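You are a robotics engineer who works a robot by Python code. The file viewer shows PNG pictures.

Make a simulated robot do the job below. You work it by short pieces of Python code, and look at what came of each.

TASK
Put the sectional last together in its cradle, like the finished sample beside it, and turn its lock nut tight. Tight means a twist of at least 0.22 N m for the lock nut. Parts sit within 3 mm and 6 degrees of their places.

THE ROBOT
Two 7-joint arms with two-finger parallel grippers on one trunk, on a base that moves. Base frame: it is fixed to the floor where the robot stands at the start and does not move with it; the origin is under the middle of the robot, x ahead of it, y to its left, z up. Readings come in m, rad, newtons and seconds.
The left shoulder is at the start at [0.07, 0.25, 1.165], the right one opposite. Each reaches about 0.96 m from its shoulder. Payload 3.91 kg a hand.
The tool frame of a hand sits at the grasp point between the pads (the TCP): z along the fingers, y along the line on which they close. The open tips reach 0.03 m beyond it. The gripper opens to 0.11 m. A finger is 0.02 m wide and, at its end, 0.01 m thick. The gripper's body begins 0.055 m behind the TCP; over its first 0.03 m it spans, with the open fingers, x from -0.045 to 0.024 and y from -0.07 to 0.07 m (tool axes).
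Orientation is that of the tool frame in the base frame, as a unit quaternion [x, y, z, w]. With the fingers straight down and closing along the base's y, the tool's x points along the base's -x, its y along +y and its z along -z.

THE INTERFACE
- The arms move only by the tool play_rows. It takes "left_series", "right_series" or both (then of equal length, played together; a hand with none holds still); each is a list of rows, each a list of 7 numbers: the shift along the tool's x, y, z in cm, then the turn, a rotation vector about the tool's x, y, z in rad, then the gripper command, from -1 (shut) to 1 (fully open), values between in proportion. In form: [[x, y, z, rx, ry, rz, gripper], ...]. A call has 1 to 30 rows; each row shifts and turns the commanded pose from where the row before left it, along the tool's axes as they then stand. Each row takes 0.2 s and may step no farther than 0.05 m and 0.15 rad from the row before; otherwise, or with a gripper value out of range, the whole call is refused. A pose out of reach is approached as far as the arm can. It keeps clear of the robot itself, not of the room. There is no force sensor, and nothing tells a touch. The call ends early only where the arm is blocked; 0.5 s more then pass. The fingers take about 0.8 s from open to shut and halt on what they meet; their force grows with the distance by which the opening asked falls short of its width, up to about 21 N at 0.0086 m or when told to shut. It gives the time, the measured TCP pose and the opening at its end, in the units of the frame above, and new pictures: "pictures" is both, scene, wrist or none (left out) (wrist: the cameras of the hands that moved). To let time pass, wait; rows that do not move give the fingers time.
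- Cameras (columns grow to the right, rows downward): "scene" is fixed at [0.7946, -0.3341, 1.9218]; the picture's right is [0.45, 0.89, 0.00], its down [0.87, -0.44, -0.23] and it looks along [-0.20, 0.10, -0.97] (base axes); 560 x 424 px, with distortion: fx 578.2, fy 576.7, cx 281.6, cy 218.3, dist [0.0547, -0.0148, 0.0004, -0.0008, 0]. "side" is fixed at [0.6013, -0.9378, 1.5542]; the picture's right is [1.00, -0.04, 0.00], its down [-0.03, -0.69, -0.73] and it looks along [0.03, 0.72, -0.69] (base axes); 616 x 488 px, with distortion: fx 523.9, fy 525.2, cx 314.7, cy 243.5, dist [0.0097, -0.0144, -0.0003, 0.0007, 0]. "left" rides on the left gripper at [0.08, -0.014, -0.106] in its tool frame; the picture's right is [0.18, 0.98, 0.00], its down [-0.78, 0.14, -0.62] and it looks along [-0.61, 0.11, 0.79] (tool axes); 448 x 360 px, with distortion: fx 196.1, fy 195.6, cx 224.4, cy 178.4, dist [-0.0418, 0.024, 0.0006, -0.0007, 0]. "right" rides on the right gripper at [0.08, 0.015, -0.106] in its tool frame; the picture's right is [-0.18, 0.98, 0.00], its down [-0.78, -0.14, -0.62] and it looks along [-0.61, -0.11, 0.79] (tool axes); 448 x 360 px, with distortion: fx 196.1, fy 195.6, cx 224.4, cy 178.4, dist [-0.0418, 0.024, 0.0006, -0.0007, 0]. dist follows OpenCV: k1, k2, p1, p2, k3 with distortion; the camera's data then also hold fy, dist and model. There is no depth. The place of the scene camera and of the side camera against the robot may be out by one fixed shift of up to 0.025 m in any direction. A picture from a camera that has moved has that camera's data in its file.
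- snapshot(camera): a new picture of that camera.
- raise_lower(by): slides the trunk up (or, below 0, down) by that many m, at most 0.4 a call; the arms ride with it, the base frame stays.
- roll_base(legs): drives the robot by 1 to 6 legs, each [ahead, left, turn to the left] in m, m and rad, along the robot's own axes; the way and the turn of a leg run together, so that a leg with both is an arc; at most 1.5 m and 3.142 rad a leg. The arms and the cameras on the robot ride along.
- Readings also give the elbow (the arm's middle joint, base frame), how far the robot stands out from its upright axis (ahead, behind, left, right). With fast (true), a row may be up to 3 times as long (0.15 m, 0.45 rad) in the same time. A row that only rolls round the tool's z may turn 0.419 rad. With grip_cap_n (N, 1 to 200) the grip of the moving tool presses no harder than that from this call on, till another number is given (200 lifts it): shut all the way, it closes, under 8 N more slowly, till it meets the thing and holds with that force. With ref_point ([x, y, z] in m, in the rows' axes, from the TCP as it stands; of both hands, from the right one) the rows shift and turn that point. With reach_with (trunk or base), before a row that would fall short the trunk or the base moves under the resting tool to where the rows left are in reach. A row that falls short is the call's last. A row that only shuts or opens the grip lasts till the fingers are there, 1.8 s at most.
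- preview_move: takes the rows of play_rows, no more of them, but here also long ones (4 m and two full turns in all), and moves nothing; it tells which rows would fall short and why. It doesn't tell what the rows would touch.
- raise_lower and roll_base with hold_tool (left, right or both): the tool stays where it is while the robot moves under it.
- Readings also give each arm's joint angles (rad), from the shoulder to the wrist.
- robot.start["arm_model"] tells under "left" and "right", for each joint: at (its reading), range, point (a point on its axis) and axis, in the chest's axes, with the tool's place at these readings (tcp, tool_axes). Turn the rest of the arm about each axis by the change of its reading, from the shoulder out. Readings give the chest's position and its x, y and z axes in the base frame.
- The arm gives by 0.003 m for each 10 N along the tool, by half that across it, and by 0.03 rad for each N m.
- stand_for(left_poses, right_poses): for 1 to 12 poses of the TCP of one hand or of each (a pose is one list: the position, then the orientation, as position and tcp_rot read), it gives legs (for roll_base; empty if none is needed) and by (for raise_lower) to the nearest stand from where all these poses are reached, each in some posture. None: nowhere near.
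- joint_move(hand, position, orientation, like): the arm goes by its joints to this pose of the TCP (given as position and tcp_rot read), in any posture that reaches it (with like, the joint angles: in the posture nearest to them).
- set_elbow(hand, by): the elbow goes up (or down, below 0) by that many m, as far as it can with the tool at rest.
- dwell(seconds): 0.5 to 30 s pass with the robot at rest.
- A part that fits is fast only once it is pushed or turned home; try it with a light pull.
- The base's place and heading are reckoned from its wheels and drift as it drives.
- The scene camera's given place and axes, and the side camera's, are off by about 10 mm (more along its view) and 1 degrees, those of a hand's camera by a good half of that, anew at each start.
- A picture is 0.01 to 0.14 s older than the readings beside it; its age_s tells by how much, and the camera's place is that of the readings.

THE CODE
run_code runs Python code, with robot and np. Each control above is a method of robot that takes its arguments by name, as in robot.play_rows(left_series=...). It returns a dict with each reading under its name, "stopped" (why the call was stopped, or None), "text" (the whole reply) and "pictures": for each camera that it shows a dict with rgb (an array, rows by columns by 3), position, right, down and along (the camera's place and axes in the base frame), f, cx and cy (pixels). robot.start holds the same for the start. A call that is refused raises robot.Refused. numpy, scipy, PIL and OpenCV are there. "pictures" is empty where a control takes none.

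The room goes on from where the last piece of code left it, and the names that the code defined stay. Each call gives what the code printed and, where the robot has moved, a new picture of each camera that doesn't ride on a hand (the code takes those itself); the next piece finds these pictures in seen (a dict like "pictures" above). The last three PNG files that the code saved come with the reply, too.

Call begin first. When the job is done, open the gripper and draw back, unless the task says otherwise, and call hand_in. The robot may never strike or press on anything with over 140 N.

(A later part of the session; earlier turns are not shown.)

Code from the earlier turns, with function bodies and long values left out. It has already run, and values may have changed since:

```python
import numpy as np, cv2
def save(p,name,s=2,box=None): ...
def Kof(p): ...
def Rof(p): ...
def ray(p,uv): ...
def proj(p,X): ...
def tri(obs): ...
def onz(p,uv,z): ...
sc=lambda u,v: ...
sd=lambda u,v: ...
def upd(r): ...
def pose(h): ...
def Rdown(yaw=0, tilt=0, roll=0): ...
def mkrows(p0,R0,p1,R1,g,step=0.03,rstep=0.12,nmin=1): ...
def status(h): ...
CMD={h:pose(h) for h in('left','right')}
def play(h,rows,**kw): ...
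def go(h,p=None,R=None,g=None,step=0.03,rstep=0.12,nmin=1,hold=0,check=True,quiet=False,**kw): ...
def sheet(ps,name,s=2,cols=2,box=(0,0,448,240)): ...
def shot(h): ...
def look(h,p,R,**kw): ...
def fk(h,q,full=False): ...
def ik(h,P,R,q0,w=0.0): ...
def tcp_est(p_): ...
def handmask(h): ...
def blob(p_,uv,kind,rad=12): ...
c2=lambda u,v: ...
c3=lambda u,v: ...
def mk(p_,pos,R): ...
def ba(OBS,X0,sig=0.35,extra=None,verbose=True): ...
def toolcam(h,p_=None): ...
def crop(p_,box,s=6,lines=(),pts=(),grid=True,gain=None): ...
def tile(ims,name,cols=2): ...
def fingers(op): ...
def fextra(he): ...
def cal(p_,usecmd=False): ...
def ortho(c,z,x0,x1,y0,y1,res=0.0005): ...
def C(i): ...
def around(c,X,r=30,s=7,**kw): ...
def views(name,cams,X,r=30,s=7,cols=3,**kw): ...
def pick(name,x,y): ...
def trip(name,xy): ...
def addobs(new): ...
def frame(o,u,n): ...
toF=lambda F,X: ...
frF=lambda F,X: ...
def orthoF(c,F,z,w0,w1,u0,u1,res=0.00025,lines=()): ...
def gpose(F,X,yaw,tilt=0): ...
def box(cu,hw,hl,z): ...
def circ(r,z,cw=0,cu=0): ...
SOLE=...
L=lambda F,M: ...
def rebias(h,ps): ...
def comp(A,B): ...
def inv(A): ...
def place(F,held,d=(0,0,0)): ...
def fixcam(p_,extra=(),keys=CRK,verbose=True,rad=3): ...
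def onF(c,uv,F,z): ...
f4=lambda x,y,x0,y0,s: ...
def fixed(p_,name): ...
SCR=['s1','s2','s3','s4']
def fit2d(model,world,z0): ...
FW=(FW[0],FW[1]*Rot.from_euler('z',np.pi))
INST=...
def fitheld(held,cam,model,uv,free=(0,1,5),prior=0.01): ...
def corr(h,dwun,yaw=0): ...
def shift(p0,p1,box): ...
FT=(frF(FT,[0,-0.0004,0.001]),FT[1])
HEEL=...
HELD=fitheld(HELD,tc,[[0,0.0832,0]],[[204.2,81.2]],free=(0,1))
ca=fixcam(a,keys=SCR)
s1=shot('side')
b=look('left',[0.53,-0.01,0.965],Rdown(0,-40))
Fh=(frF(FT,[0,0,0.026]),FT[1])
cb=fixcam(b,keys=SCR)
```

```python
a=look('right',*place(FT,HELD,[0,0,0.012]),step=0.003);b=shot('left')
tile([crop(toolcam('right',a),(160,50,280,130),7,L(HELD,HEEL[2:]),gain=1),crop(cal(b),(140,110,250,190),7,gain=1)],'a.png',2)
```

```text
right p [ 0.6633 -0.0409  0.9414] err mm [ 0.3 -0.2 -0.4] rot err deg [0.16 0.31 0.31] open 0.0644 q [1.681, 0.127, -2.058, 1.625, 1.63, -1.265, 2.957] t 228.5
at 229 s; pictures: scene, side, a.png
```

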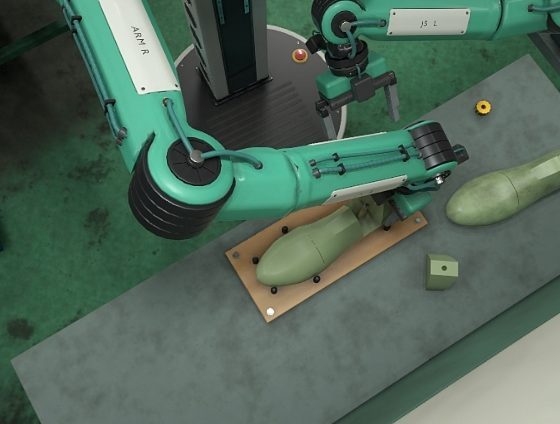

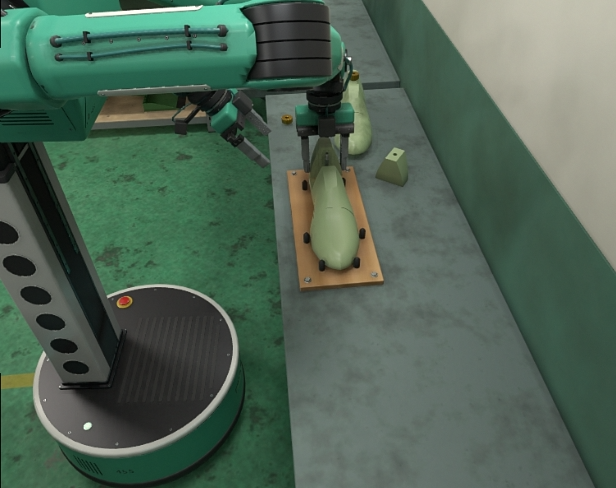

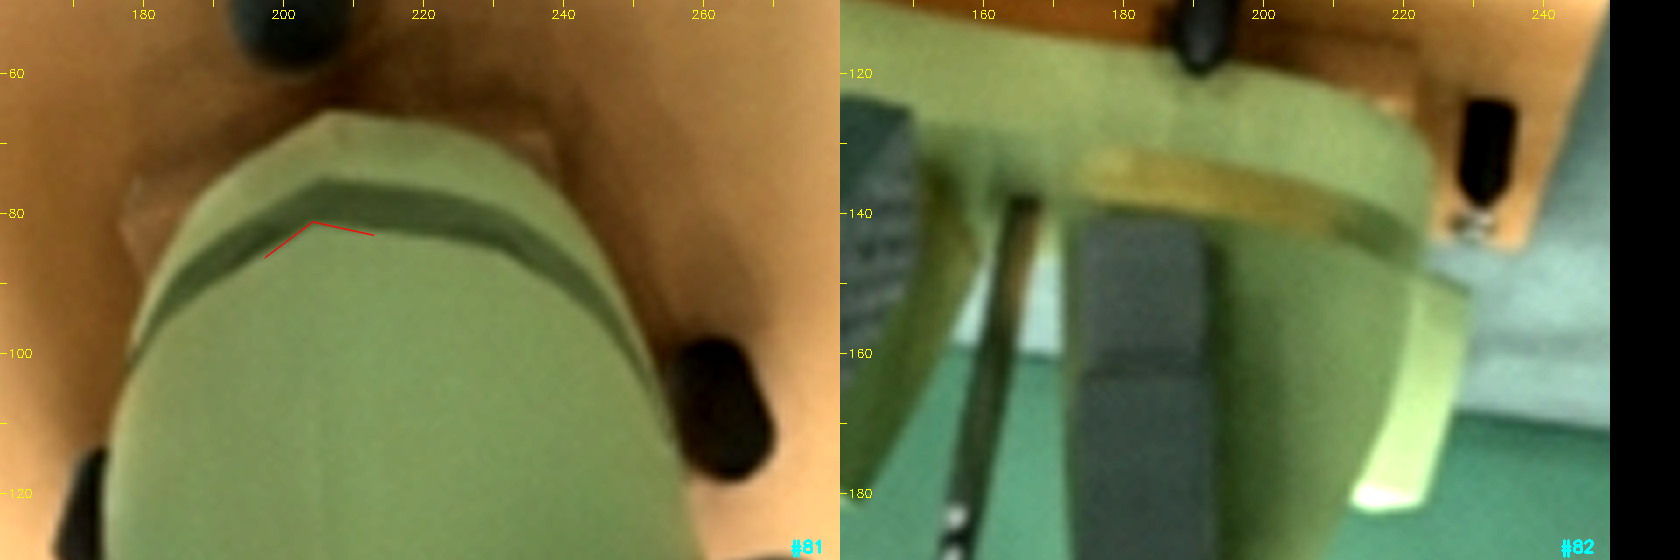

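```python
a=look('right',*place(FT,HELD,[0,0,-0.003]),step=0.003);b=shot('left')
tile([crop(toolcam('right',a),(160,50,280,130),7,L(HELD,HEEL[2:]),gain=1),crop(cal(b),(140,110,250,190),7,gain=1)],'a.png',2)
```

```text
right p [ 0.6648 -0.0404  0.9319] err mm [1.8 0.3 5.1] rot err deg [-0.23 -0.12  0.19] open 0.0644 q [1.662, 0.119, -2.066, 1.611, 1.611, -1.26, 2.962] t 230.4
at 230 s; pictures: scene, side, a.png
```

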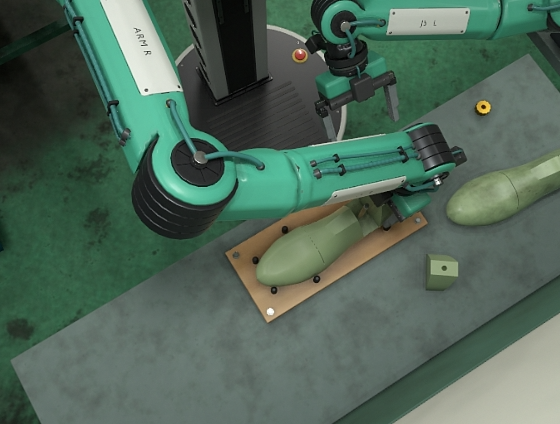

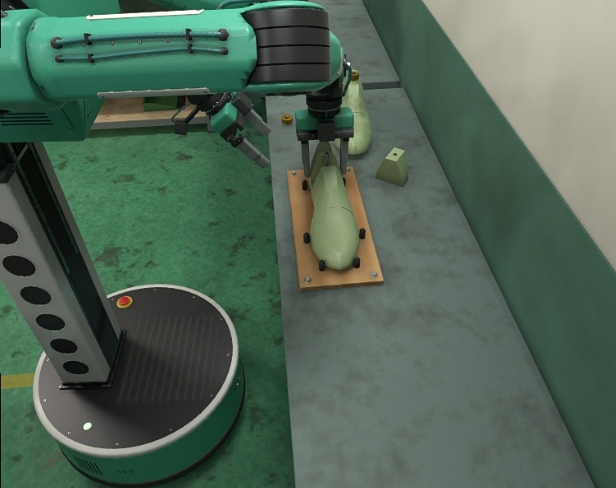

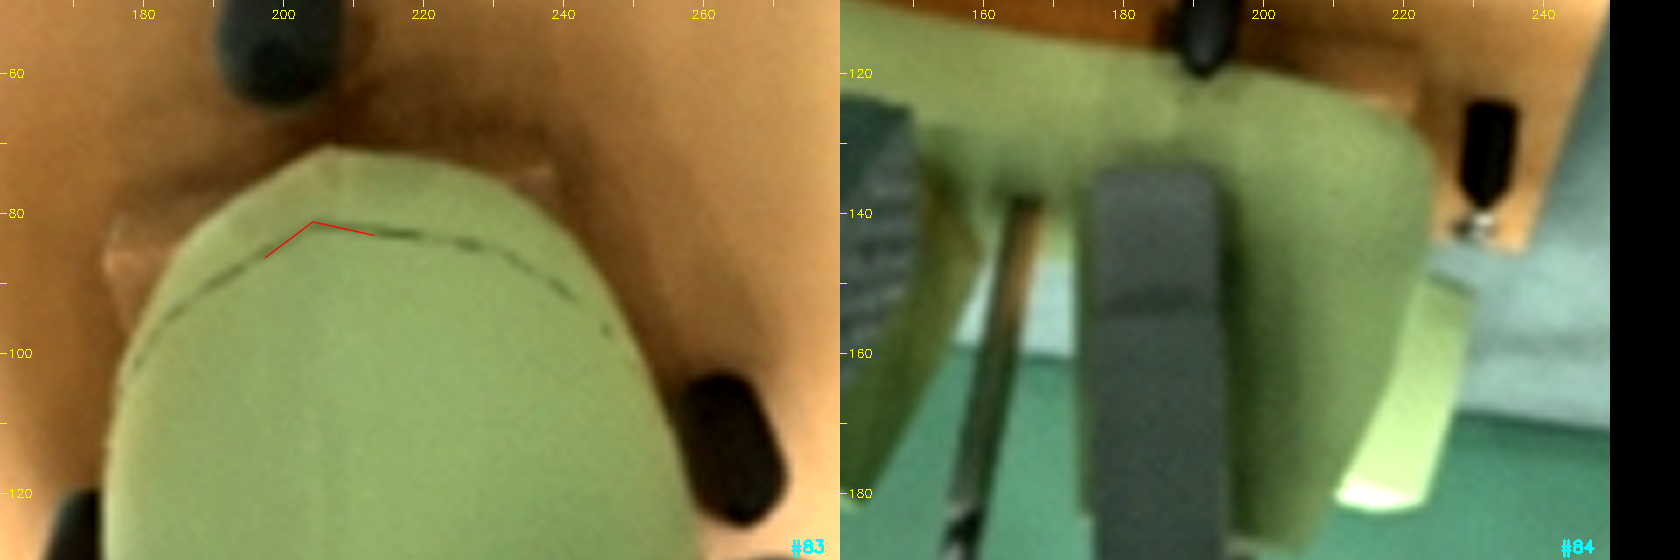

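```python
go('right',*place(FT,HELD,[0,0,0.001]),step=0.002,hold=1)
go('right',g=0.55,hold=2);go('right',g=0.8)
go('right',CMD['right'][0]+[0,0,0.11],None,step=0.02,g=0.8)
a=look('right',[0.668,-0.11,1.035],Rdown(-75,8),g=1)
ca=fixcam(a,keys=SCR)
WED=[np.array([[-.0128,-.0235,.064],[.0128,-.0235,.064],[.0128,.0235,.064],[-.0128,.0235,.064],[-.0128,-.0235,.064]]),np.array([[-.0335,.0162,0],[.0337,.0162,0]]),circ(.004,.064)]
go('right',[0.76,-0.05,1.04],Rdown(0))
b=look('right',*gpose(FW,[0.001,0,0.115],-90),g=0.62)
tile([crop(ca,(160,20,290,150),7,L(FT,SOLE[5:6]+INST[2:]+HEEL[1:2]),gain=1),crop(cal(b),(160,80,290,210),7,L(FW,WED),gain=1)],'a.png',2)
```

```text
right p [ 0.6646 -0.0406  0.9321] err mm [1.6 0.1 1.3] rot err deg [-0.15  0.09 -0.24] open 0.0644 q [1.665, 0.122, -2.065, 1.616, 1.616, -1.257, 2.967] t 231.6
right p [ 0.6637 -0.0417  0.931 ] err mm [ 0.7 -1.   0.2] rot err deg [-0.15  0.09 -0.24] open 0.0854 q [1.663, 0.122, -2.065, 1.614, 1.614, -1.258, 2.967] t 232.5
right p [ 0.6648 -0.0426  0.9305] err mm [ 1.8 -1.9 -0.3] rot err deg [-0.23  0.17 -0.25] open 0.0992 q [1.663, 0.122, -2.065, 1.613, 1.616, -1.258, 2.964] t 233.1
right p [ 0.6646 -0.0405  1.0416] err mm [1.6 0.2 0.8] rot err deg [-0.23  0.17 -0.25] open 0.0992 q [1.815, 0.169, -1.955, 1.681, 1.751, -1.386, 2.937] t 234.9
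right p [ 0.6698 -0.11    1.0357] err mm [1.8 0.  0.7] rot err deg [ 0.    0.1  -0.09] open 0.1098 q [1.751, 0.496, -1.892, 1.831, 1.742, -1.183, 2.581] t 236.4
no marks
right p [ 0.762  -0.0499  1.0398] err mm [ 2.   0.1 -0.2] rot err deg [0.   0.34 0.23] open 0.1098 q [1.679, 0.234, -1.822, 1.414, 1.716, -1.365, 1.147] t 239.0
right p [0.8175 0.0002 0.9651] err mm [ 1.3 -0.4 -0.9] rot err deg [-0.07  0.36 -0.19] open 0.089 q [1.531, 0.024, -1.82, 1.023, 1.67, -1.337, -0.012] t 241.5
at 242 s; pictures: scene, side, a.png
```

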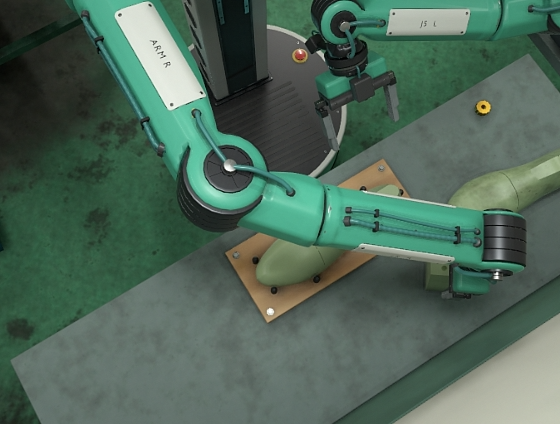

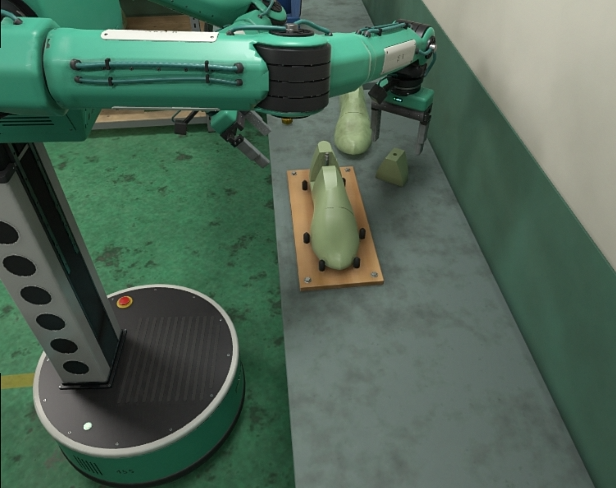

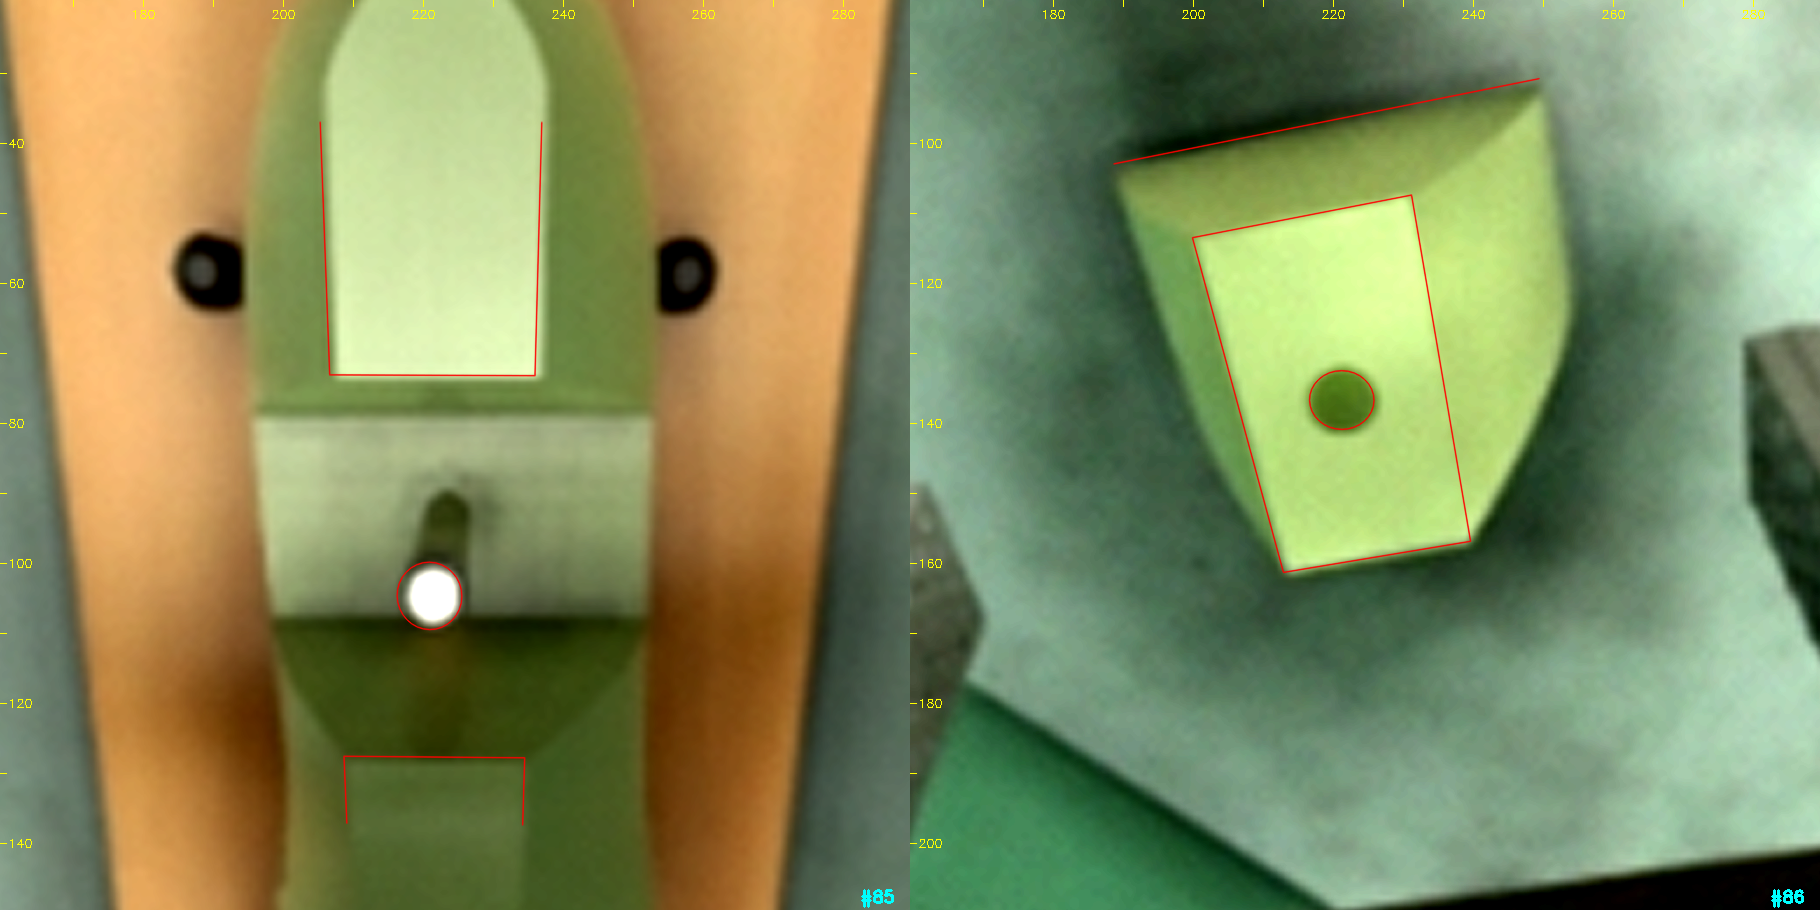

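```python
corr('right',[1.3,-0.3,0],0)
a=look('right',*gpose(FW,[0.001,0,0.0345],-88.3),step=0.012)
HELD=comp(inv(CMD['right']),FW)
go('right',g=0.33,hold=1);go('right',g=-1,hold=2);b=shot('right')
c=look('right',CMD['right'][0]+[0,0,0.02],None,step=0.007)
tile([crop(toolcam('right',p_),(160,100,290,215),7,L(HELD,WED),gain=1) for p_ in(a,c)],'a.png',2)
```

```text
right p [ 0.8165 -0.0005  0.8846] err mm [ 0.3 -1.1 -0.9] rot err deg [ 0.3   0.17 -0.15] open 0.089 q [1.407, -0.007, -1.852, 0.932, 1.606, -1.244, -0.077] t 243.6
right p [ 0.8164 -0.0004  0.8843] err mm [ 0.2 -1.  -1.2] rot err deg [ 0.14  0.21 -0.15] open 0.0728 q [1.407, -0.009, -1.852, 0.93, 1.606, -1.244, -0.079] t 244.4
right p [ 0.8162 -0.0005  0.8842] err mm [ 0.  -1.1 -1.3] rot err deg [ 0.04  0.16 -0.05] open 0.0651 q [1.415, -0.014, -1.873, 0.93, 1.621, -1.234, -0.077] t 245.4
right p [ 0.8154 -0.0006  0.9044] err mm [-0.8 -1.2 -1.1] rot err deg [ 0.    0.   -0.05] open 0.0651 q [1.442, 0.0, -1.855, 0.965, 1.623, -1.262, -0.059] t 246.7
at 247 s; pictures: scene, side, a.png
```

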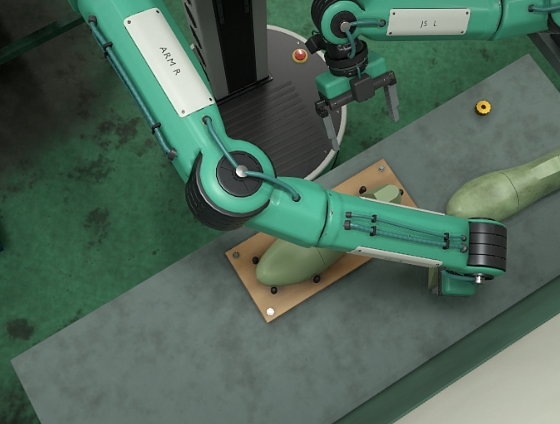

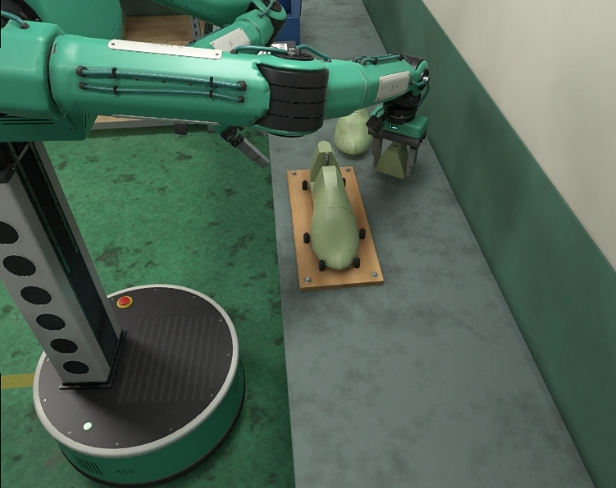

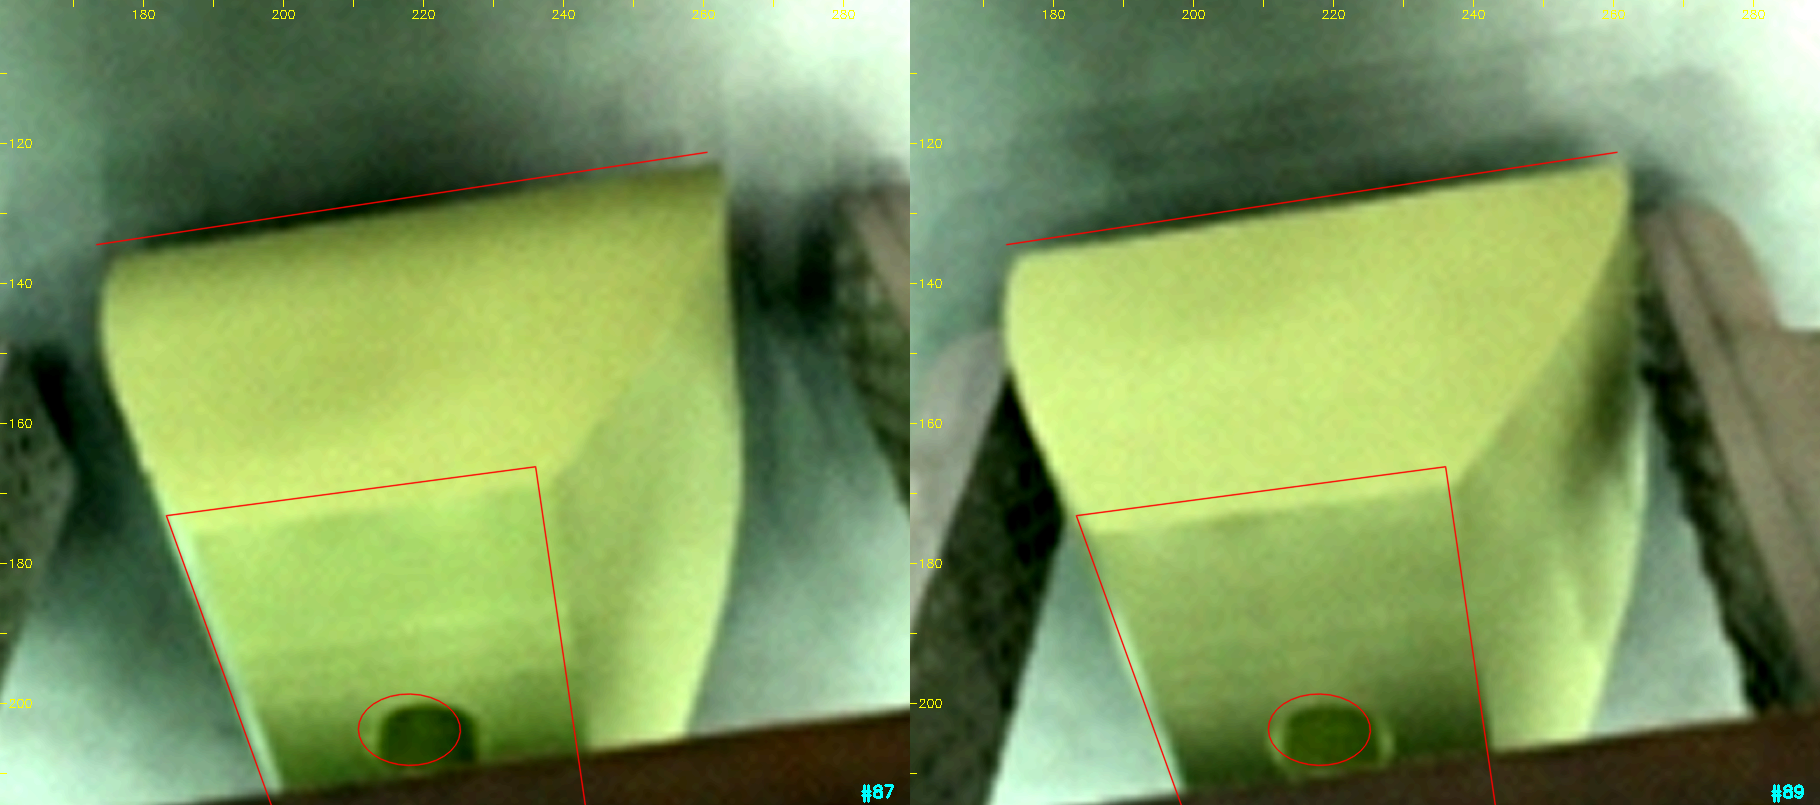

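```python
tc=toolcam('right',c)
MW=[[-.0126,.0233,.064],[.0129,.0233,.064],[0,0,.064],[-.0333,.0156,0],[.0338,.0156,0]]
UW=[(186.0,176.1),(237.4,168.9),(219.3,205.0),(174.6,136.4),(261.9,122.4)]
H6=fitheld(HELD,tc,MW,UW,free=(0,1,2,3,4,5),prior=0.002)
HELD=fitheld(HELD,tc,MW,UW,free=(0,1,2,5),prior=0.002);print(H6[0],HELD[0])
go('right',CMD['right'][0]+[-0.01,-0.01,0.15],None,step=0.02)
go('right',[0.74,-0.07,1.06],Rdown(-20),step=0.02)
go('right',*place(FT,HELD,[0,0,0.11]),step=0.02)
go('left',[0.53,-0.06,0.985],Rdown(0,-40))
a=look('right',*place(FT,HELD,[0,0,0.0835]),step=0.008);b=shot('left');s1=shot('side')
Fh=(frF(FT,[0,0,0.0835]),FT[1])
ca=fixcam(a,keys=SCR);cb=fixcam(b,keys=SCR)
BL=lambda F,M:[(l,(0,0,255)) for l in L(F,M)]
tile([crop(ca,(140,30,300,215),5.5,L(FT,SOLE[5:6]+SOLE[7:]+HEEL[1:2])+BL(comp(ca['T'],HELD),WED),gain=1),crop(cb,(150,100,290,215),7,L(FT,SOLE[4:6]+INST[2:]+HEEL[1:2])+BL(Fh,WED),gain=1)],'a.png',2)
```

```text
fit [ 0.5211 -1.2948 -0.1629 11.6887 -1.1266  7.4602] res px [-0.35 -0.16  0.16 -0.05  0.28  0.27  0.32 -0.23 -0.41  0.17]
fit [ 0.607  -1.006   0.4012  7.6568] res px [-0.61 -0.52  0.31 -0.51  0.29  0.5   0.29  0.3  -0.23  0.63]
[-0.0008 -0.0003  0.0348] [-0.001  -0.0003  0.0341]
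right p [ 0.8063 -0.0106  1.0525] err mm [ 0.1 -1.2 -3. ] rot err deg [ 0.    0.   -0.05] open 0.0651 q [1.642, 0.094, -1.756, 1.155, 1.705, -1.435, 0.01] t 248.8
right p [ 0.7401 -0.0711  1.0586] err mm [ 0.1 -1.1 -1.4] rot err deg [ 0.02  0.11 -0.04] open 0.0651 q [1.712, 0.304, -1.815, 1.531, 1.716, -1.375, 1.545] t 251.6
right p [ 0.6666 -0.0776  1.0414] err mm [ 0.7 -0.9  1.7] rot err deg [0.15 0.17 0.03] open 0.0651 q [1.768, 0.361, -1.901, 1.792, 1.7, -1.278, 2.859] t 254.0
left p [ 0.5285 -0.0573  0.9851] err mm [-1.5  2.7  0.1] rot err deg [-0.08  0.27  0.22] open 0.11 q [1.052, 0.257, -1.63, 2.293, 0.374, -1.988, 1.792] t 254.9
right p [ 0.666  -0.0774  1.0139] err mm [ 0.1 -0.7  0.7] rot err deg [0.15 0.17 0.12] open 0.0651 q [1.723, 0.351, -1.922, 1.78, 1.655, -1.248, 2.864] t 256.4
# 90 d [ 0.3  0.1 -0.1  0.  -0.1 -0.1] {'s4': [0.0, -0.0]} true-cmd mm [ 0.  -0.7  0.2]
# 91 d [-0.  -0.5 -0.3 -0.1  0.  -0.1] {'s4': [-0.1, -0.1]} true-cmd mm [-2.8  1.8  0.4]
at 256 s; pictures: scene, side, a.png
```

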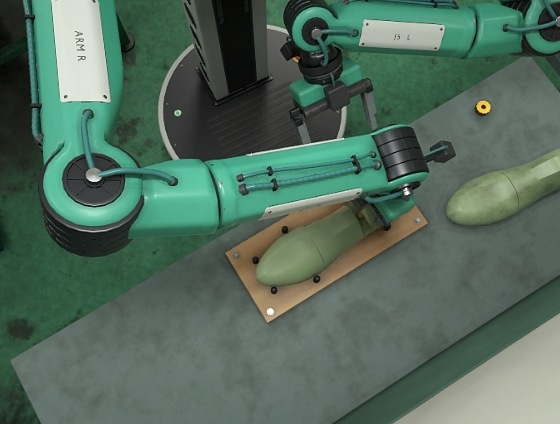

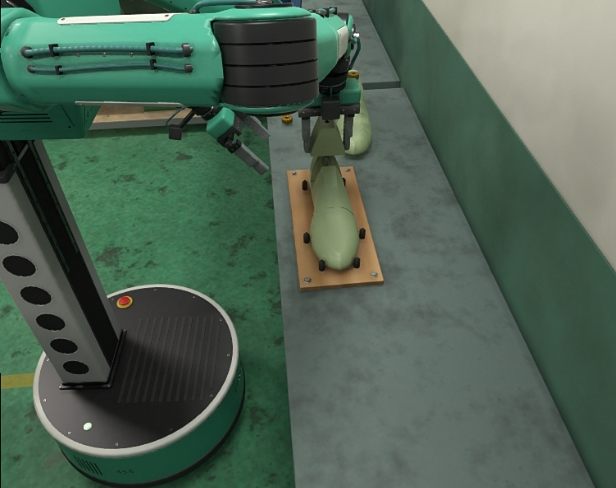

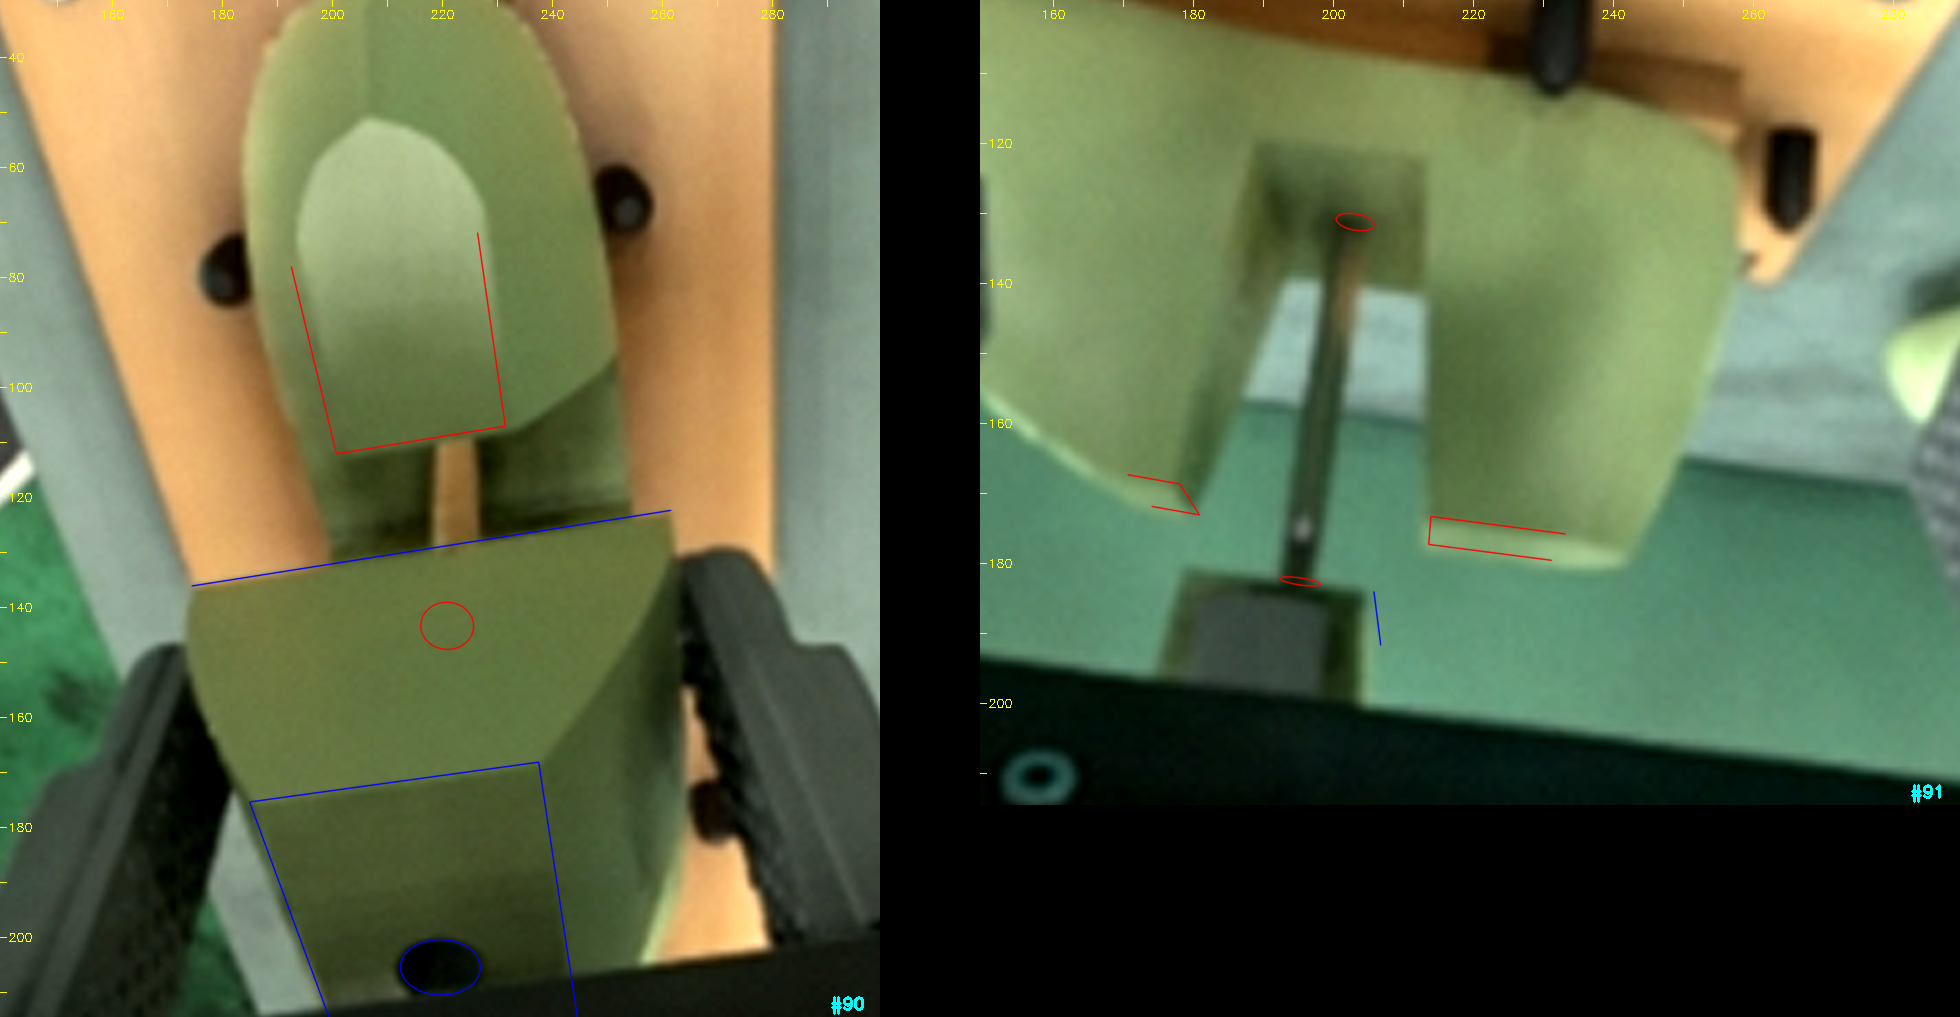

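```python
def onplane(c,uv,F,ax,val):
    o,d=ray(c,uv);o=toF(F,o);d=F[1].inv().apply(d);return (o+d*(val-o[ax])/d[ax])*1000
g=lambda x,y:f4(x-980,y,150,100,7)
print('wedge corners',onplane(cb,g(1184,569),FT,0,-.0318),onplane(cb,g(1364,590),FT,0,-.033))
print('stud',onplane(cb,g(1299,570),FT,0,0),onplane(cb,g(1325,400),FT,0,0),'tops',onplane(cb,g(1176,490),FT,0,-.0127),onplane(cb,g(1427,520),FT,0,-.0127))
g2=lambda x,y:f4(x,y,140,30,5.5)
print('stud in right cam',[onplane(ca,g2(x,y),FT,1,0) for x,y in[(456,450),(457,530)]],'heel top apex',onplane(ca,g2(368,118),FT,2,.064),'corner',onplane(ca,g2(511,430),FT,2,.064))
Fa=comp(ca['T'],HELD);print('wedge origin',toF(FT,Fa[0])*1000,(FT[1].inv()*Fa[1]).as_rotvec(degrees=True))
tile([crop(ca,(205,100,240,135),20,gain=1),crop(fixed(s1,'side'),(300,115,350,175),14,L(FT,SOLE[5:6]+INST[2:])+BL(Fh,[np.array([[-.0316,-.016,0],[.0347,-.016,0]])]),gain=1)],'a.png',2)
```

```text
wedge corners [-31.8    -16.8714  83.5654] [-33.      14.5316  83.4356]
stud [ 0.     -0.4668 75.3243] [ 0.     -0.4553 39.7365] tops [-12.7    -24.4155  65.3409] [-12.7     23.4561  64.8628]
stud in right cam [array([0.9604, 0.    , 1.2768]), array([ 1.3876,  0.    , 42.3897])] heel top apex [ 1.2524 65.029  64.    ] corner [13.4953 23.2094 64.    ]
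wedge origin [-0.1833 -0.6145 83.701 ] [0.1927 0.2384 0.0808]
at 256 s; pictures: a.png
```

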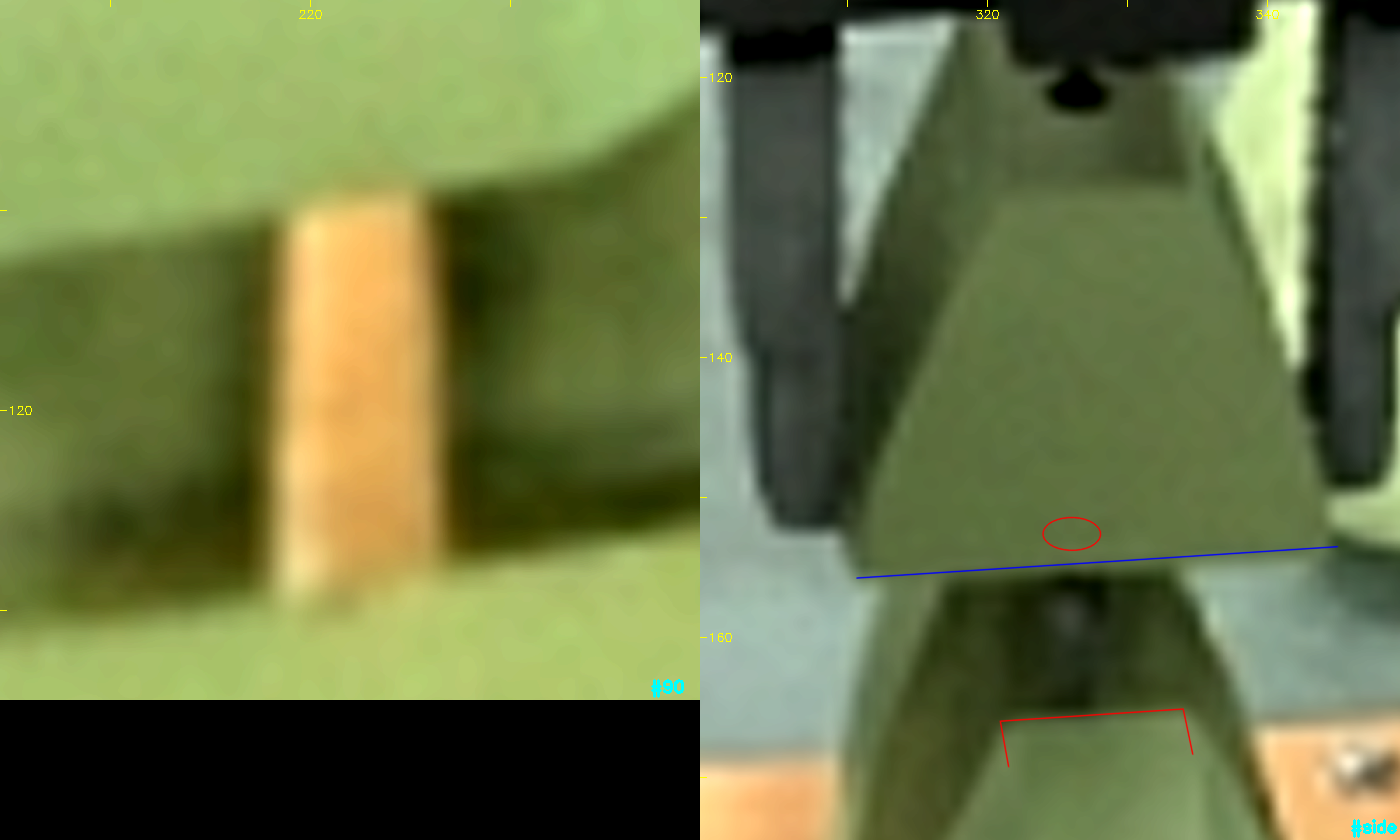

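```python
FT=(frF(FT,[0.0005,-0.0003,0.0003]),FT[1])
corr('right',[-0.8,-0.95,0],0)
a1=look('right',*place(FT,HELD,[0,0,0.0832]));b1=shot('left')
print('right cam shift of heel',shift(a,a1,(185,45,235,75)),'left cam wedge',shift(b,b1,(172,176,210,194)),'left cam ref',shift(b,b1,(208,160,250,184)))
a2=look('right',*place(FT,HELD,[0,0,0.072]),step=0.002);b2=shot('left')
print('wedge in hand',shift(a1,a2,(180,160,245,200)))
tile([crop(toolcam('right',a2),(140,30,300,215),5,BL(HELD,WED),gain=1),crop(cal(b2),(150,100,290,215),7,gain=1)],'a.png',2)
```

```text
right p [ 0.6662 -0.0765  1.0128] err mm [-0.2  0.4 -0.4] rot err deg [0.15 0.17 0.12] open 0.0651 q [1.723, 0.349, -1.922, 1.777, 1.655, -1.248, 2.864] t 257.3
right cam shift of heel [-0.7   1.11] left cam wedge [ 0.43 -0.11] left cam ref [ 0.08 -0.01]
right p [ 0.6654 -0.0759  1.002 ] err mm [-1.  1.  0.] rot err deg [0.15 0.17 0.12] open 0.0651 q [1.705, 0.346, -1.93, 1.77, 1.637, -1.237, 2.864] t 259.2
wedge in hand [ 0.08 -0.  ]
at 259 s; pictures: scene, side, a.png
```

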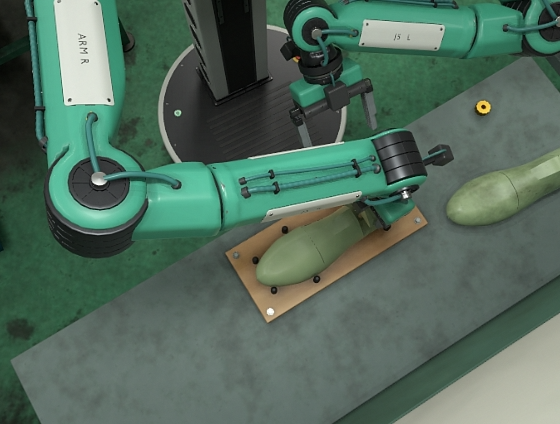

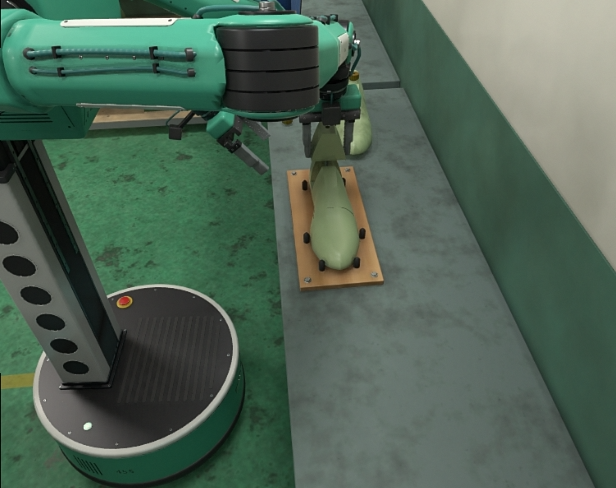

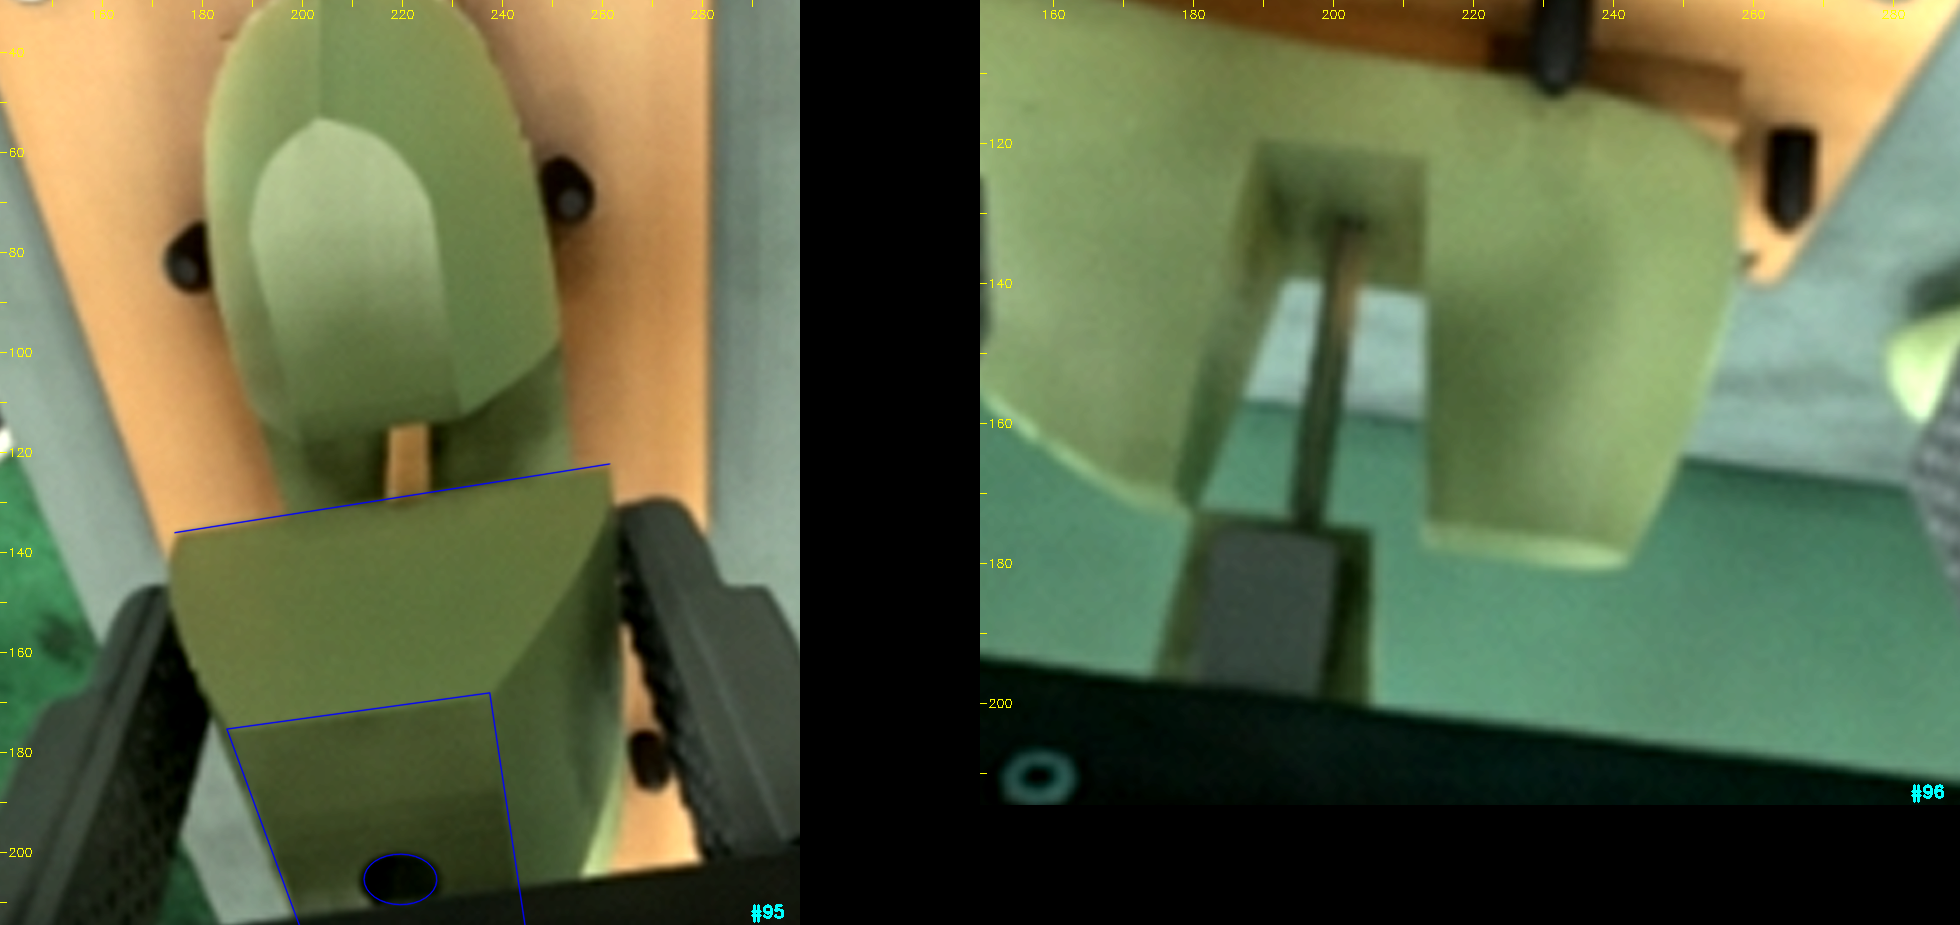

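```python
for z in(0.060,0.042,0.024,0.008):
    a3=look('right',*place(FT,HELD,[0,0,z]),step=0.004)
    lag=tcp_est(a3)[0][2]-CMD['right'][0][2];sh=shift(a1,a3,(180,160,245,200));print(z,'lag',lag,'slip',sh)
    if lag>0.003 or abs(sh).max()>1.5: break
b3=shot('left')
tile([crop(toolcam('right',a3),(140,30,300,215),5,BL(HELD,WED),gain=1),crop(cal(b3),(150,100,290,215),7,gain=1)],'a.png',2)
```

```text
right p [ 0.6668 -0.0776  0.991 ] err mm [ 0.4 -0.7  1. ] rot err deg [0.15 0.17 0.12] open 0.0651 q [1.709, 0.339, -1.955, 1.765, 1.639, -1.213, 2.864] t 260.7
0.06 lag 0.0010014486148545165 slip [ 0.42 -0.23]
right p [ 0.6664 -0.078   0.9719] err mm [-0.  -1.1 -0.1] rot err deg [0.15 0.17 0.12] open 0.0651 q [1.679, 0.332, -1.969, 1.754, 1.611, -1.194, 2.868] t 262.4
0.042 lag 0.0007538634473905903 slip [ 0.07 -0.65]
right p [ 0.6664 -0.0771  0.9533] err mm [-0.  -0.2 -0.7] rot err deg [0.15 0.17 0.12] open 0.0651 q [1.649, 0.326, -1.981, 1.742, 1.58, -1.175, 2.873] t 264.1
0.024 lag -0.00080420398816472 slip [ 0.06 -0.16]
right p [ 0.6662 -0.0777  0.9384] err mm [-0.2 -0.8  0.4] rot err deg [-0.01  0.16  0.12] open 0.0651 q [1.623, 0.321, -1.991, 1.73, 1.557, -1.161, 2.876] t 265.8
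0.008 lag 0.0001639583534097655 slip [ 9.35 13.78]
at 266 s; pictures: scene, side, a.png
```

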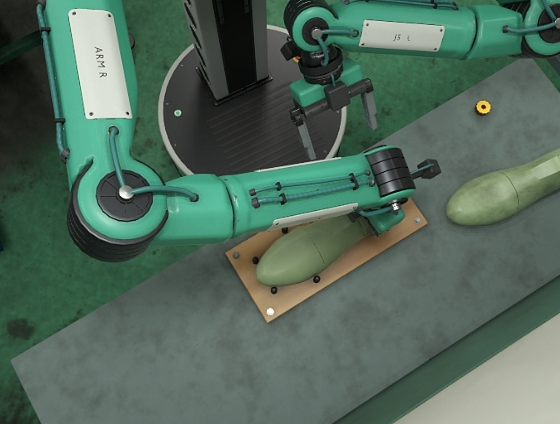

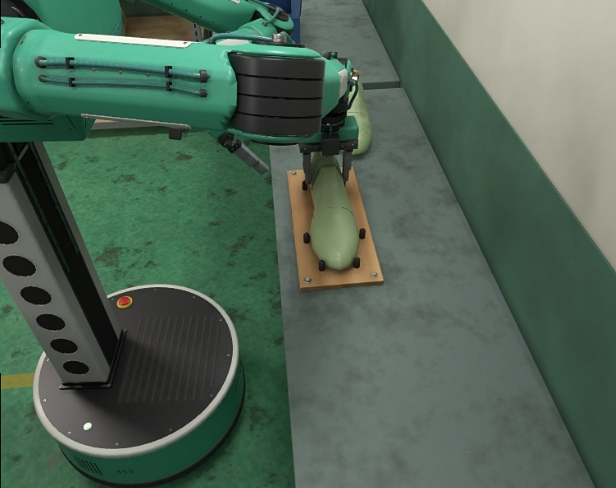

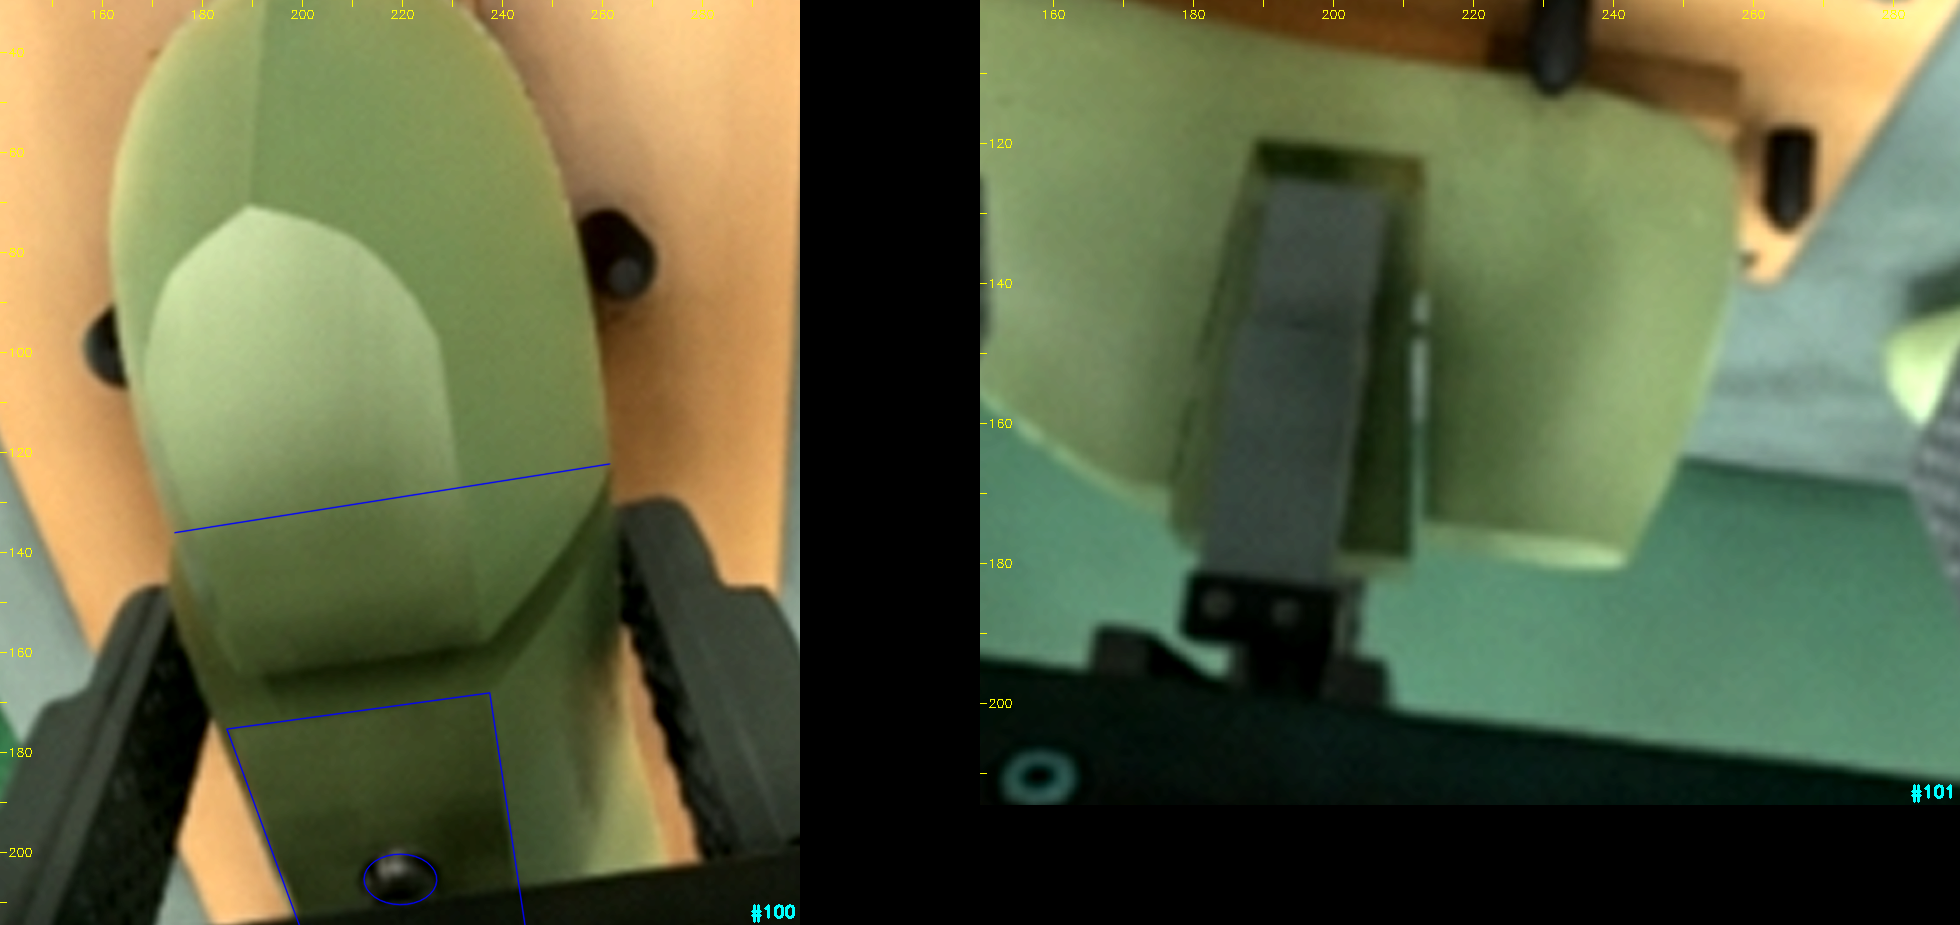

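```python
a4=look('right',*place(FT,HELD,[0,0,-0.003]),step=0.002);b4=shot('left')
tile([crop(toolcam('right',a4),(140,30,300,215),5,BL(HELD,WED[2:]),gain=1),crop(cal(b4),(150,100,290,215),7,gain=1)],'a.png',2)
```

```text
right p [ 0.6678 -0.0761  0.9303] err mm [1.4 0.8 3.3] rot err deg [ 0.18 -0.32  0.12] open 0.0651 q [1.606, 0.311, -2.009, 1.716, 1.534, -1.14, 2.88] t 267.7
at 268 s; pictures: scene, side, a.png
```

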